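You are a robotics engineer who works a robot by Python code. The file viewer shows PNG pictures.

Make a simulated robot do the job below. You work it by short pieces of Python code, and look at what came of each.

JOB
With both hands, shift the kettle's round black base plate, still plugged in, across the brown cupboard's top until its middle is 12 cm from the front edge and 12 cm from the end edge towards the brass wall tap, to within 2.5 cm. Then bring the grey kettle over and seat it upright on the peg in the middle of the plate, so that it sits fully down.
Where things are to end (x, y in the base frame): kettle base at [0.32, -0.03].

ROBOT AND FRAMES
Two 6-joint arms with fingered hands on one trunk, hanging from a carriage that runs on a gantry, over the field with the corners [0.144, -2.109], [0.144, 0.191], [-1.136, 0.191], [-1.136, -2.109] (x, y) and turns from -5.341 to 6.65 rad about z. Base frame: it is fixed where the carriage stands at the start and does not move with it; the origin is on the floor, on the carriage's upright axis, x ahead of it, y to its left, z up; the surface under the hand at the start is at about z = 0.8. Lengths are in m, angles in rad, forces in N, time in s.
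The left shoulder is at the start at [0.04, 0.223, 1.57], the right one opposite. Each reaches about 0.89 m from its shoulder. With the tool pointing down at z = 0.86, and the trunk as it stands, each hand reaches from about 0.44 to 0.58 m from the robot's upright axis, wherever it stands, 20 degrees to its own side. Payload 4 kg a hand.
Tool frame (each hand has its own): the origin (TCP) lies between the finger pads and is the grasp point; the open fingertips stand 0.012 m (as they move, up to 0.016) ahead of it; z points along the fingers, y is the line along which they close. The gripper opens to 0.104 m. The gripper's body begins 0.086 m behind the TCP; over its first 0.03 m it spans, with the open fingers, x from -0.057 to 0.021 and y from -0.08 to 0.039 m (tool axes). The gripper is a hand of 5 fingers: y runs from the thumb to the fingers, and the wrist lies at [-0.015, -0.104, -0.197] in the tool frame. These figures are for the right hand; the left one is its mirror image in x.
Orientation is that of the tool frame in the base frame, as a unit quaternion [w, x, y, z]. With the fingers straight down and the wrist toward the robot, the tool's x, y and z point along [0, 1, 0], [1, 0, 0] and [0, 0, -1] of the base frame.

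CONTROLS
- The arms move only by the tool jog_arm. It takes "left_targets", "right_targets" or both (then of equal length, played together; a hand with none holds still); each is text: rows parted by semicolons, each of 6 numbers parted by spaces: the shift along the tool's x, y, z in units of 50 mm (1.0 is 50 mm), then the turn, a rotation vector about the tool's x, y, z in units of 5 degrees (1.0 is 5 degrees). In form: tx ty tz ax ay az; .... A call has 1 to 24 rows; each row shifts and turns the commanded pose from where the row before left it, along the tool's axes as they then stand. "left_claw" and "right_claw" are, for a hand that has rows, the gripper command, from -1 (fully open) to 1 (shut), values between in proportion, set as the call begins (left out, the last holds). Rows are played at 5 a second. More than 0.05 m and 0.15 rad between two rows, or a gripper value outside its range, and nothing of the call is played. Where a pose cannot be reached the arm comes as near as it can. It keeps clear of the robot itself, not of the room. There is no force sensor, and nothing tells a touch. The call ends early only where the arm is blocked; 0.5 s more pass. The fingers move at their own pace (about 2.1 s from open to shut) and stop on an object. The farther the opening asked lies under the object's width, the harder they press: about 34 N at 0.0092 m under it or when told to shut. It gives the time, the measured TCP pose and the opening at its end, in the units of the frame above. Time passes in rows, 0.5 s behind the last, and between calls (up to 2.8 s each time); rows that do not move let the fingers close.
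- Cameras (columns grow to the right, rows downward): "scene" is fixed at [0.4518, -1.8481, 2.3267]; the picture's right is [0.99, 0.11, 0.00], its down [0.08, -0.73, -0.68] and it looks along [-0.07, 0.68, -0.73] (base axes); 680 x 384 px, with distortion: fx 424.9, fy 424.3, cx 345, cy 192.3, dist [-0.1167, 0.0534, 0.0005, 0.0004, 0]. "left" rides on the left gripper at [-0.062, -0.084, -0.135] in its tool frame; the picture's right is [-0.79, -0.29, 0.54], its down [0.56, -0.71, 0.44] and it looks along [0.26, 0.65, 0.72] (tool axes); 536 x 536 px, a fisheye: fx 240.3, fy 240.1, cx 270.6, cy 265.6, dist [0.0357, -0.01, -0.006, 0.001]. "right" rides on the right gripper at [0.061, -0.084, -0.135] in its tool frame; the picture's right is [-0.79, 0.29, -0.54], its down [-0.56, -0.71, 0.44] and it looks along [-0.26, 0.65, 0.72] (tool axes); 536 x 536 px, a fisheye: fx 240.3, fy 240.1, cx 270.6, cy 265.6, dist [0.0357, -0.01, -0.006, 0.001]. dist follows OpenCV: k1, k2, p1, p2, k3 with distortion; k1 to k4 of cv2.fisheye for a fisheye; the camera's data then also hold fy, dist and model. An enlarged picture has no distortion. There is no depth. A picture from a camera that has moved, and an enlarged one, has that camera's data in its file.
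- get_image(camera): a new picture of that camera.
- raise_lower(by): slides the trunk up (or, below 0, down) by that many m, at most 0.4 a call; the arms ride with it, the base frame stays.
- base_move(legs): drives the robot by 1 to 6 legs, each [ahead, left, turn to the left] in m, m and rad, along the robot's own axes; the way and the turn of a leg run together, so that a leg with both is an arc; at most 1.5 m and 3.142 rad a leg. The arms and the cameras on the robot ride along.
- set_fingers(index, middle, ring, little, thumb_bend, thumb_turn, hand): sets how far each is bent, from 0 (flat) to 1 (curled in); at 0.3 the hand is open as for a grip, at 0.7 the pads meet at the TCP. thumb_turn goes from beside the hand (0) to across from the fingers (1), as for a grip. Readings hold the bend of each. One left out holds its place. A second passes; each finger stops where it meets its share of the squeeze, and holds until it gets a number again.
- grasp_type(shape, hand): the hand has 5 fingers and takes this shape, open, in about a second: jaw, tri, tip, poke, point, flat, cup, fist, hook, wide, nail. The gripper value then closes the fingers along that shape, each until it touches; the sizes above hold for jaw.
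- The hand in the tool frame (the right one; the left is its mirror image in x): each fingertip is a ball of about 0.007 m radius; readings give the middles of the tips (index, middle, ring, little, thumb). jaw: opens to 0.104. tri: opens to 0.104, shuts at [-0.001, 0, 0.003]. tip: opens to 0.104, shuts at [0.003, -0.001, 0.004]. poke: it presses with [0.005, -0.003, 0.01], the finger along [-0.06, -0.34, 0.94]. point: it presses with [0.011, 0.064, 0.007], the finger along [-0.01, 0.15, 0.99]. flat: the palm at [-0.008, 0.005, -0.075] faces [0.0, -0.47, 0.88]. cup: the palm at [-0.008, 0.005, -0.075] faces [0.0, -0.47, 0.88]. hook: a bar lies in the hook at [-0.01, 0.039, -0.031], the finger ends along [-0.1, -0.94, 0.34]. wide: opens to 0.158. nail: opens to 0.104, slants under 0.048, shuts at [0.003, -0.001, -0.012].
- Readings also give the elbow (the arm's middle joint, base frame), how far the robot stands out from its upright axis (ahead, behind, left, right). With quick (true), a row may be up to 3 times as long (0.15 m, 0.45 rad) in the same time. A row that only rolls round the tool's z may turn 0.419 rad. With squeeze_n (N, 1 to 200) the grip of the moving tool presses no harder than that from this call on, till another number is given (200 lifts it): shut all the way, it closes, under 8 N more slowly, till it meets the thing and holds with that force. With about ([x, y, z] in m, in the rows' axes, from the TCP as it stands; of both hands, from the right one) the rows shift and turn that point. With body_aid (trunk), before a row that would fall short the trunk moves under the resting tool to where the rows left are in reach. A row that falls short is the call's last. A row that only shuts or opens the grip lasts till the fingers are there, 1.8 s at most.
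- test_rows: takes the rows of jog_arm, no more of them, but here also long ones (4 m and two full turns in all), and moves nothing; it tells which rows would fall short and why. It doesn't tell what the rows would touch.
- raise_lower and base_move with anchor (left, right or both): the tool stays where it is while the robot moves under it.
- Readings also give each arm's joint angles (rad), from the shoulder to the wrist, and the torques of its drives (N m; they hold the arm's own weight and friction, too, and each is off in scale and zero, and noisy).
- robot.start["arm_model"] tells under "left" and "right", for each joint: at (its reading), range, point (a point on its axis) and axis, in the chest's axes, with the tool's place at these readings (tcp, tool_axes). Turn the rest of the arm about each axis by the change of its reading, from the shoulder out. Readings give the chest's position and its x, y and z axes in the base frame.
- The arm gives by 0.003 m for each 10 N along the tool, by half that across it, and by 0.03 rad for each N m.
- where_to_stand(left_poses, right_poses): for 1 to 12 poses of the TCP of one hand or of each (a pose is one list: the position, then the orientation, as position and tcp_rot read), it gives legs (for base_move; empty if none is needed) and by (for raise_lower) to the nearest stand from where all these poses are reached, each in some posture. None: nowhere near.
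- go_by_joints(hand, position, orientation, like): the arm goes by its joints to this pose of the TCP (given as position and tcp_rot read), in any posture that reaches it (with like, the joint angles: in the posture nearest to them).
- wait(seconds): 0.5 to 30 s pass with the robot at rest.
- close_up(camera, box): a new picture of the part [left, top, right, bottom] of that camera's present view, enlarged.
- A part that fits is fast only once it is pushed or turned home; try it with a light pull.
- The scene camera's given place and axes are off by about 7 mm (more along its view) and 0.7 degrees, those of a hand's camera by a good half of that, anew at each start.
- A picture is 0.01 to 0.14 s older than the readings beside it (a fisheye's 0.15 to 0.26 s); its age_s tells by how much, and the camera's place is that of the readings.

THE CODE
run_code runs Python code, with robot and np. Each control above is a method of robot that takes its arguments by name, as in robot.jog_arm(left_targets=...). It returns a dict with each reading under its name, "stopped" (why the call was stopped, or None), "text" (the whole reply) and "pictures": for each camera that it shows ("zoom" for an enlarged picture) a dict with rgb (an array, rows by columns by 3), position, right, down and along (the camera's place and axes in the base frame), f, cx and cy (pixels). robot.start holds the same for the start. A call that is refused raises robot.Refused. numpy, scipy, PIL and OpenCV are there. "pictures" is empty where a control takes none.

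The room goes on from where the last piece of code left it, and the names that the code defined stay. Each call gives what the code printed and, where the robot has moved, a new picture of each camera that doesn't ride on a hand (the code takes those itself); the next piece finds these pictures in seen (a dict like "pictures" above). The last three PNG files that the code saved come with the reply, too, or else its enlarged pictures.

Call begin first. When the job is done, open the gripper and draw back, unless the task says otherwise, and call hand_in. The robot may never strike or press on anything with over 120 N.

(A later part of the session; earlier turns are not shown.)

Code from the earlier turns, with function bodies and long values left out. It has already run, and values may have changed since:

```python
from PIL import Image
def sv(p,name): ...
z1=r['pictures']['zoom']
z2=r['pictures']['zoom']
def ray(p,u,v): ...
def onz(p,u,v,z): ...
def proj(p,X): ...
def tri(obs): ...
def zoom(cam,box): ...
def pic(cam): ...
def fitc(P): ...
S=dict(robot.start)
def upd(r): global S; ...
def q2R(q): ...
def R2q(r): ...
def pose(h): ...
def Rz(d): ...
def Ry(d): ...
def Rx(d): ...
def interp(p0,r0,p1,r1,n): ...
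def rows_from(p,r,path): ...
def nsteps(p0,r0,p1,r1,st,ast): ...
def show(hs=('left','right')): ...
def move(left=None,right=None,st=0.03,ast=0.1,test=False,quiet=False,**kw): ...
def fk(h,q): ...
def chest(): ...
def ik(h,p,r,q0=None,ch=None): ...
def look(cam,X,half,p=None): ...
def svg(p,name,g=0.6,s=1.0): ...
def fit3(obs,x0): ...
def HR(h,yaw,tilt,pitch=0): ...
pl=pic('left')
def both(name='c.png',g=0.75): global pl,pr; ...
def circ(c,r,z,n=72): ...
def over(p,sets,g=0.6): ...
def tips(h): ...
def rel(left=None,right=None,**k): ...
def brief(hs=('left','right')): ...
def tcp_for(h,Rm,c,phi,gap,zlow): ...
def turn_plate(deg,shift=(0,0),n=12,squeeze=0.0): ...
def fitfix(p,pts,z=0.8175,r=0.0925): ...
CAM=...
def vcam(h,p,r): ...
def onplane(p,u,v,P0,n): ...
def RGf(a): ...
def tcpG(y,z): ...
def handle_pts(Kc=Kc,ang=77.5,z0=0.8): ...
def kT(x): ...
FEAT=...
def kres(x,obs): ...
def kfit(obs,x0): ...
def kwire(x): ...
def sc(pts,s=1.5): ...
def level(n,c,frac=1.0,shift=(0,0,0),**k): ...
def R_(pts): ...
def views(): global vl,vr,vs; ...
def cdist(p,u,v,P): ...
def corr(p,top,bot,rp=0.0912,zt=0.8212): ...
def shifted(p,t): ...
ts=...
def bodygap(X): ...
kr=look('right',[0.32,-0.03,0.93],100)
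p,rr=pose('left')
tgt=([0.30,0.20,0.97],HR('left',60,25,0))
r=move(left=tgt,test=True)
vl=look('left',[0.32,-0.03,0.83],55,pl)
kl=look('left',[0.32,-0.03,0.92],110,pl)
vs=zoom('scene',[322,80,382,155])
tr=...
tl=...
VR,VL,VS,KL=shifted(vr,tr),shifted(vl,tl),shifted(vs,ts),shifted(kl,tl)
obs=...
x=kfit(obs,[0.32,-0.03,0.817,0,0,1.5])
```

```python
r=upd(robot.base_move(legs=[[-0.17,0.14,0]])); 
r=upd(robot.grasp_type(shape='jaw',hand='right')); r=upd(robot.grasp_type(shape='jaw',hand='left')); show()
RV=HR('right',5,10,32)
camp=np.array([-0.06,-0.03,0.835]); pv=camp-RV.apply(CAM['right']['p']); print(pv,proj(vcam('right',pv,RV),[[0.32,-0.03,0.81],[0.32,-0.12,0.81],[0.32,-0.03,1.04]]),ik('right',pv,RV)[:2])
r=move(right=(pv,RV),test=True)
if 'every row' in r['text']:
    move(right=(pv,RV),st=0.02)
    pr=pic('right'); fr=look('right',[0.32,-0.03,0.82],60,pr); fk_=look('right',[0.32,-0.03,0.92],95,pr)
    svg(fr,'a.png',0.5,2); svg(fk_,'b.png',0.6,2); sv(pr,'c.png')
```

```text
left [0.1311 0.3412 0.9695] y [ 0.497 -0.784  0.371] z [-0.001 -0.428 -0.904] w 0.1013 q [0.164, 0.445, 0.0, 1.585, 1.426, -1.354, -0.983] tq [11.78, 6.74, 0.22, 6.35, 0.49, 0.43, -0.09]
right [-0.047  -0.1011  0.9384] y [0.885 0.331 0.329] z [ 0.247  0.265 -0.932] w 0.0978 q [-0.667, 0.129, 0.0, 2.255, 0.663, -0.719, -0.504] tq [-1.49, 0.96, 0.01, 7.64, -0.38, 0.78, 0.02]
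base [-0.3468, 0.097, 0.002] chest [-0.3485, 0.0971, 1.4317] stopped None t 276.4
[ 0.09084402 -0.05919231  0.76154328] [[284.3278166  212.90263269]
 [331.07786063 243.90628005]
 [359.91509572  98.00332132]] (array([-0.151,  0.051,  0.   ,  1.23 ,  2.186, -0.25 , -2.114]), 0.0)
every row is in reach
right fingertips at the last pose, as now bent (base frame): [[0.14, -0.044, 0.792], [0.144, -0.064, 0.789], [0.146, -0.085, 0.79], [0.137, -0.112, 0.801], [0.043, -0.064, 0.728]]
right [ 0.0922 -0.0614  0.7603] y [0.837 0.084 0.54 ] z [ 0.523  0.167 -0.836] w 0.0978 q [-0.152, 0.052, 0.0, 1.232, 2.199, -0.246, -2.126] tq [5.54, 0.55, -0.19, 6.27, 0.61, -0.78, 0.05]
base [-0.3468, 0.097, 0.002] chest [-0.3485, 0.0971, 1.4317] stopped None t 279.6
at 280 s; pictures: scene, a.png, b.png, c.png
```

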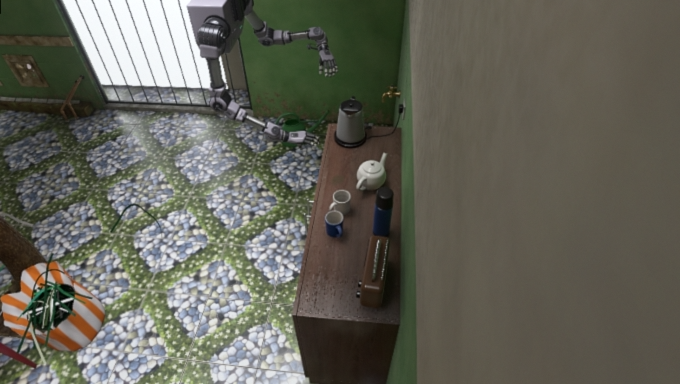

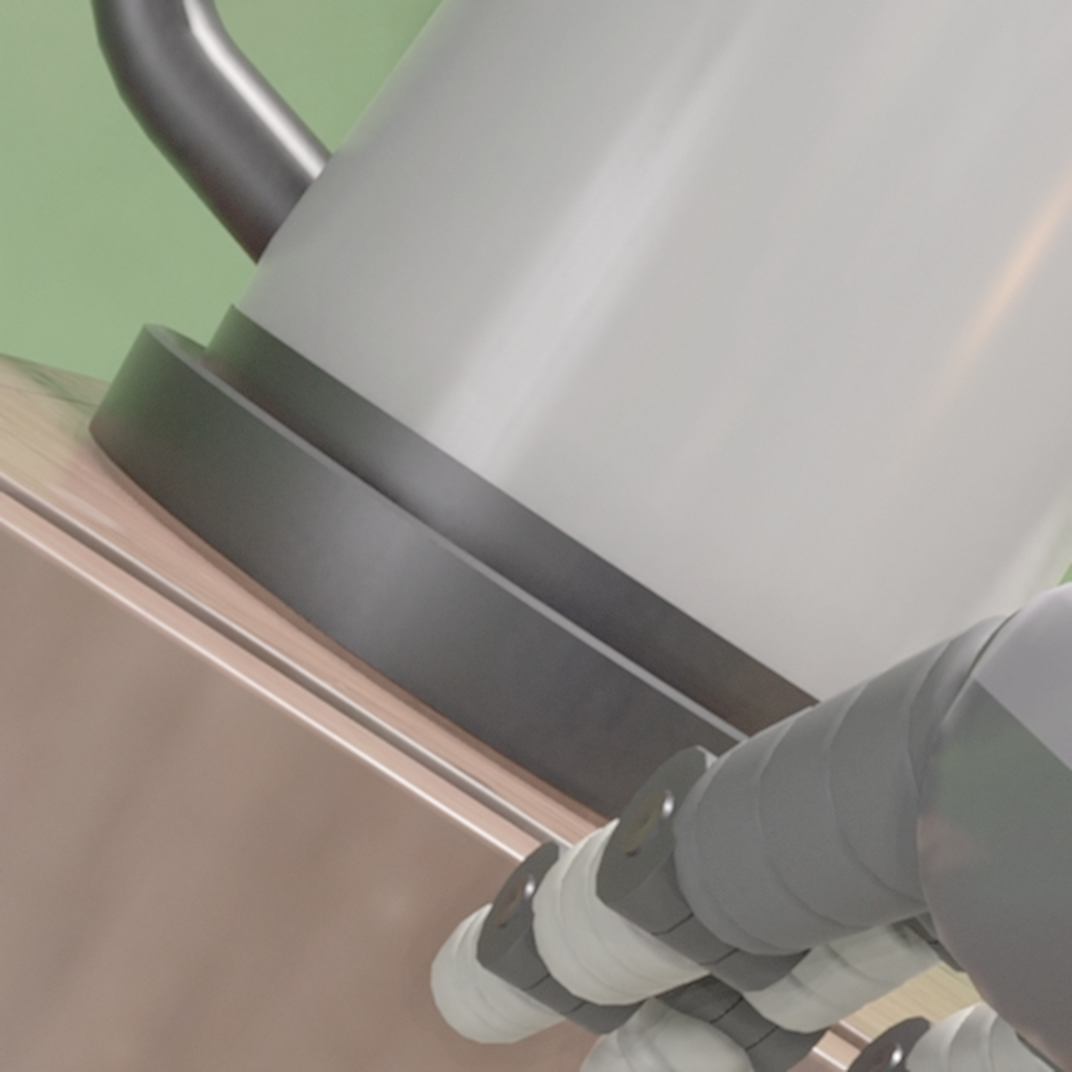

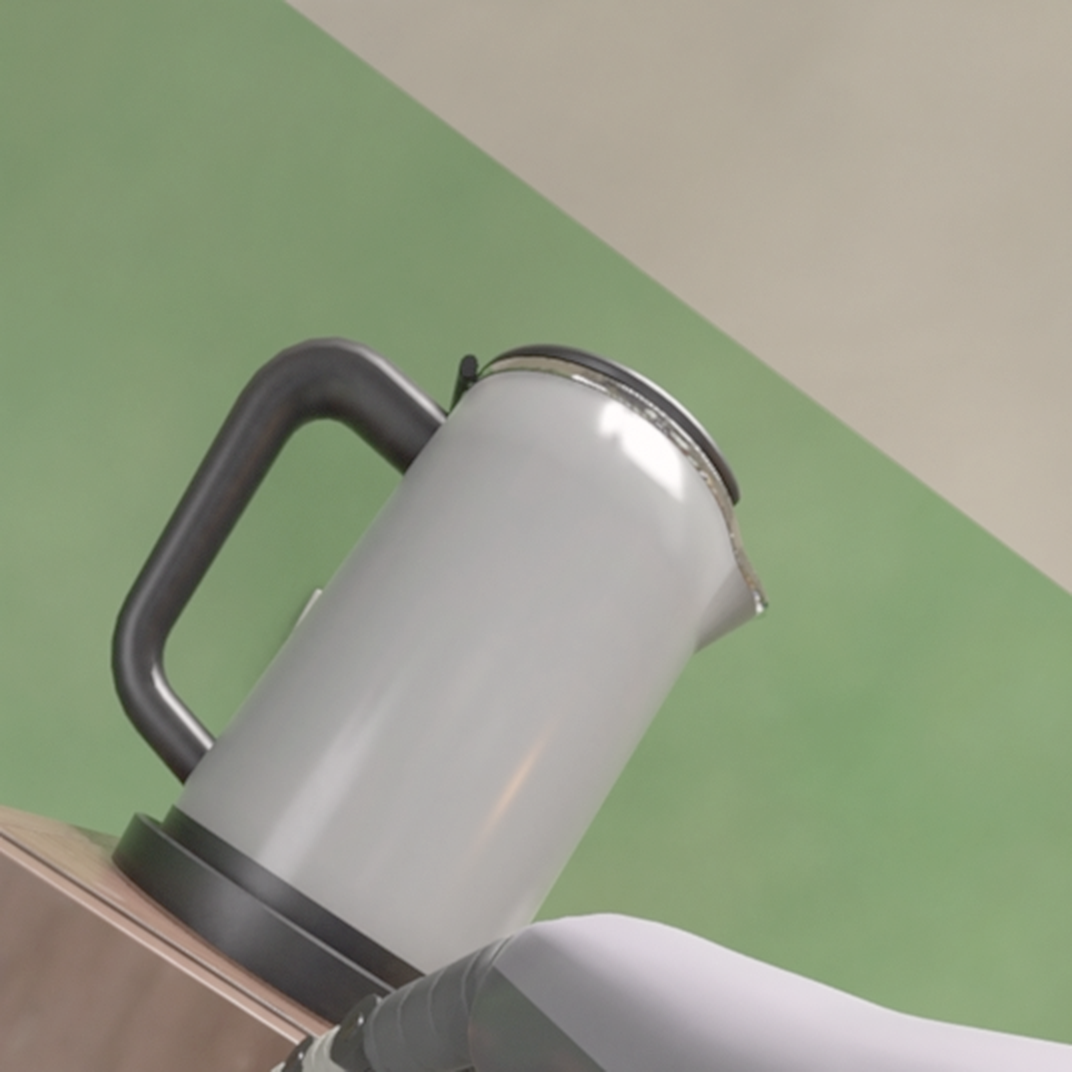

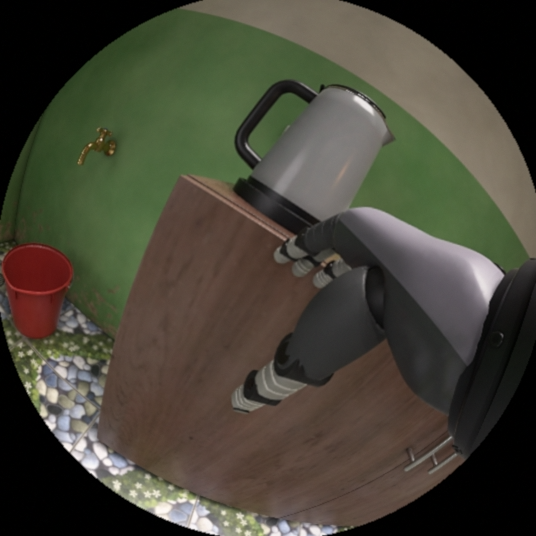

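```python
def oncyl(p,u,v,c,r):
    o,d=ray(p,u,v); a=d[:2]@d[:2]; b=(o[:2]-c)@d[:2]; cc=(o[:2]-c)@(o[:2]-c)-r*r
    D=max(b*b-a*cc,0); return o+d*(-b-np.sqrt(D))/a
cc=np.array([0.32,-0.03])
for nm,rr_,pts in(('band',0.078,[(236,305),(300,354),(400,420),(500,487),(600,554),(700,622),(812,700)]),('rimtop',0.0905,[(150,324),(210,371),(300,438),(400,508),(500,577),(600,643),(740,733)]),('platebottom',0.0912,[(91,430),(130,482),(200,538),(300,615),(400,688),(500,756),(600,816)])):
    P=np.array([oncyl(fr,u/2,v/2,cc,rr_) for u,v in pts]); print(nm,P[:,1].round(3),P[:,2].round(4),'slope deg',np.degrees(np.polyfit(P[1:,1],P[1:,2],1)[0]).round(2))
P=np.array([onplane(fr,u/2,v/2,[0.18,0,0],np.array([1,0,0])) for u,v in [(0,517),(250,680),(520,858)]]); print('edge',P.round(4),np.degrees(np.polyfit(P[:,1],P[:,2],1)[0]))
Lf=np.array([onplane(fk_,u/2,v/2,[0.32,0,0],np.array([1,0,0])) for u,v in [(222,733),(300,622),(400,480)]]);Rt=np.array([onplane(fk_,u/2,v/2,[0.32,0,0],np.array([1,0,0])) for u,v in [(540,910),(620,775),(690,660)]])
print(Lf.round(4),Rt.round(4),np.degrees(np.polyfit(Lf[:,2],Lf[:,1],1)[0]),np.degrees(np.polyfit(Rt[:,2],Rt[:,1],1)[0]))
```

```text
band [ 0.035  0.019 -0.001 -0.019 -0.037 -0.056 -0.079] [0.8341 0.8334 0.8335 0.8335 0.8334 0.8331 0.8325] slope deg 0.46
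rimtop [ 0.043  0.028  0.01  -0.009 -0.026 -0.044 -0.069] [0.8243 0.824  0.8235 0.8233 0.823  0.823  0.8229] slope deg 0.6
platebottom [ 0.043  0.031  0.016 -0.004 -0.023 -0.04  -0.058] [0.8052 0.803  0.8029 0.8023 0.8018 0.8014 0.8015] slope deg 1.13
edge [[ 0.18    0.0283  0.7985]
 [ 0.18   -0.0078  0.7983]
 [ 0.18   -0.0478  0.798 ]] 0.3785638045029423
[[0.32   0.0403 0.8685]
 [0.32   0.0349 0.9199]
 [0.32   0.0285 0.9801]] [[ 0.32   -0.1138  0.881 ]
 [ 0.32   -0.108   0.9406]
 [ 0.32   -0.1041  0.9876]] -6.066133898918183 5.219942677782373
at 280 s; pictures: none, as the robot has not moved
```

```python
r=move(right=([0.0,-0.16,0.97],HR('right',20,15,10)),test=True)
if 'every row' in r['text']: move(right=([0.0,-0.16,0.97],HR('right',20,15,10)),st=0.02,right_claw=-1)
r=upd(robot.wait(seconds=2)); show()
n1=zoom('scene',[300,80,430,210]); n2=zoom('scene',[280,190,420,330])
Image.fromarray(np.vstack([np.hstack([z1['rgb'],n1['rgb']]),np.hstack([z2['rgb'],n2['rgb']])]).astype('uint8')).save('a.png')
pr=pic('right'); e=look('right',[0.42,-0.02,0.9],85,pr); svg(e,'b.png',s=1.5)
```

```text
every row is in reach
right fingertips at the last pose, as now bent (base frame): [[0.049, -0.129, 0.985], [0.058, -0.148, 0.98], [0.065, -0.168, 0.98], [0.067, -0.196, 0.992], [-0.054, -0.179, 0.954]]
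right [-0.001  -0.1586  0.9699] y [0.908 0.335 0.251] z [ 0.166  0.262 -0.951] w 0.0978 q [-0.539, 0.447, 0.0, 2.246, 0.693, -0.778, -0.161] tq [1.48, 4.47, -0.01, 7.6, -0.7, 0.82, 0.08]
base [-0.3468, 0.097, 0.002] chest [-0.3485, 0.097, 1.4317] stopped None t 285.8
left [0.1311 0.3412 0.9696] y [ 0.497 -0.784  0.371] z [-0.001 -0.428 -0.904] w 0.0987 q [0.164, 0.445, 0.0, 1.585, 1.426, -1.354, -0.984] tq [11.62, 7.01, 0.12, 5.89, 0.46, 0.4, -0.09]
right [-7.000e-04 -1.584e-01  9.697e-01] y [0.908 0.335 0.251] z [ 0.166  0.262 -0.951] w 0.0978 q [-0.538, 0.447, 0.0, 2.244, 0.693, -0.778, -0.162] tq [1.4, 4.87, -0.1, 7.32, -0.58, 0.89, 0.03]
base [-0.3468, 0.097, 0.002] chest [-0.3485, 0.0971, 1.4317] stopped None t 287.9
at 290 s; pictures: scene, a.png, b.png
```

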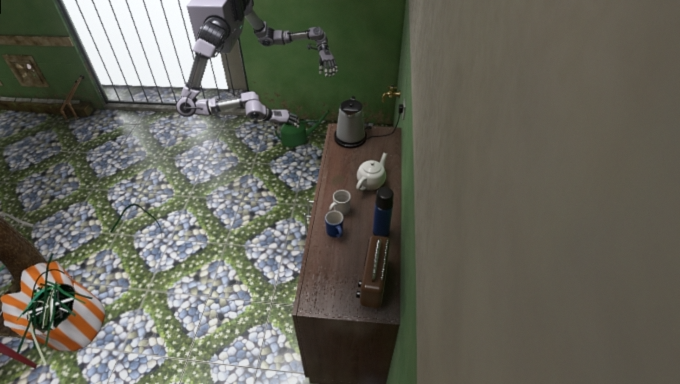

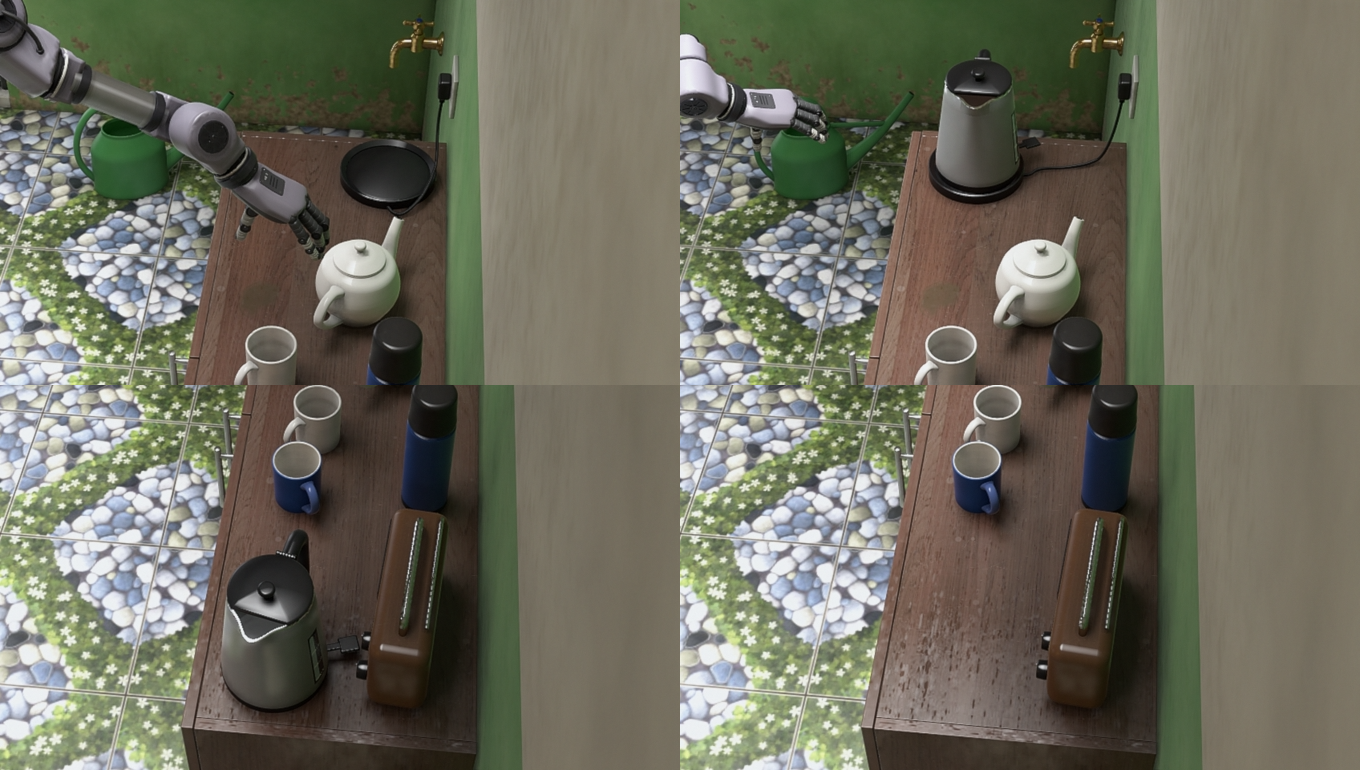

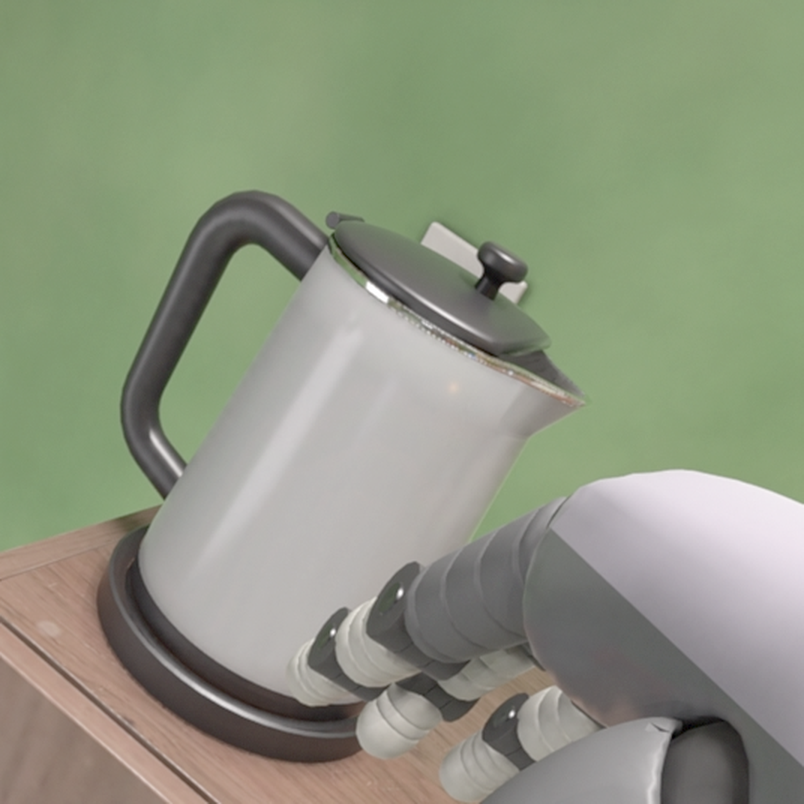

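Request:
hand_in()

```text
Handed in.
```

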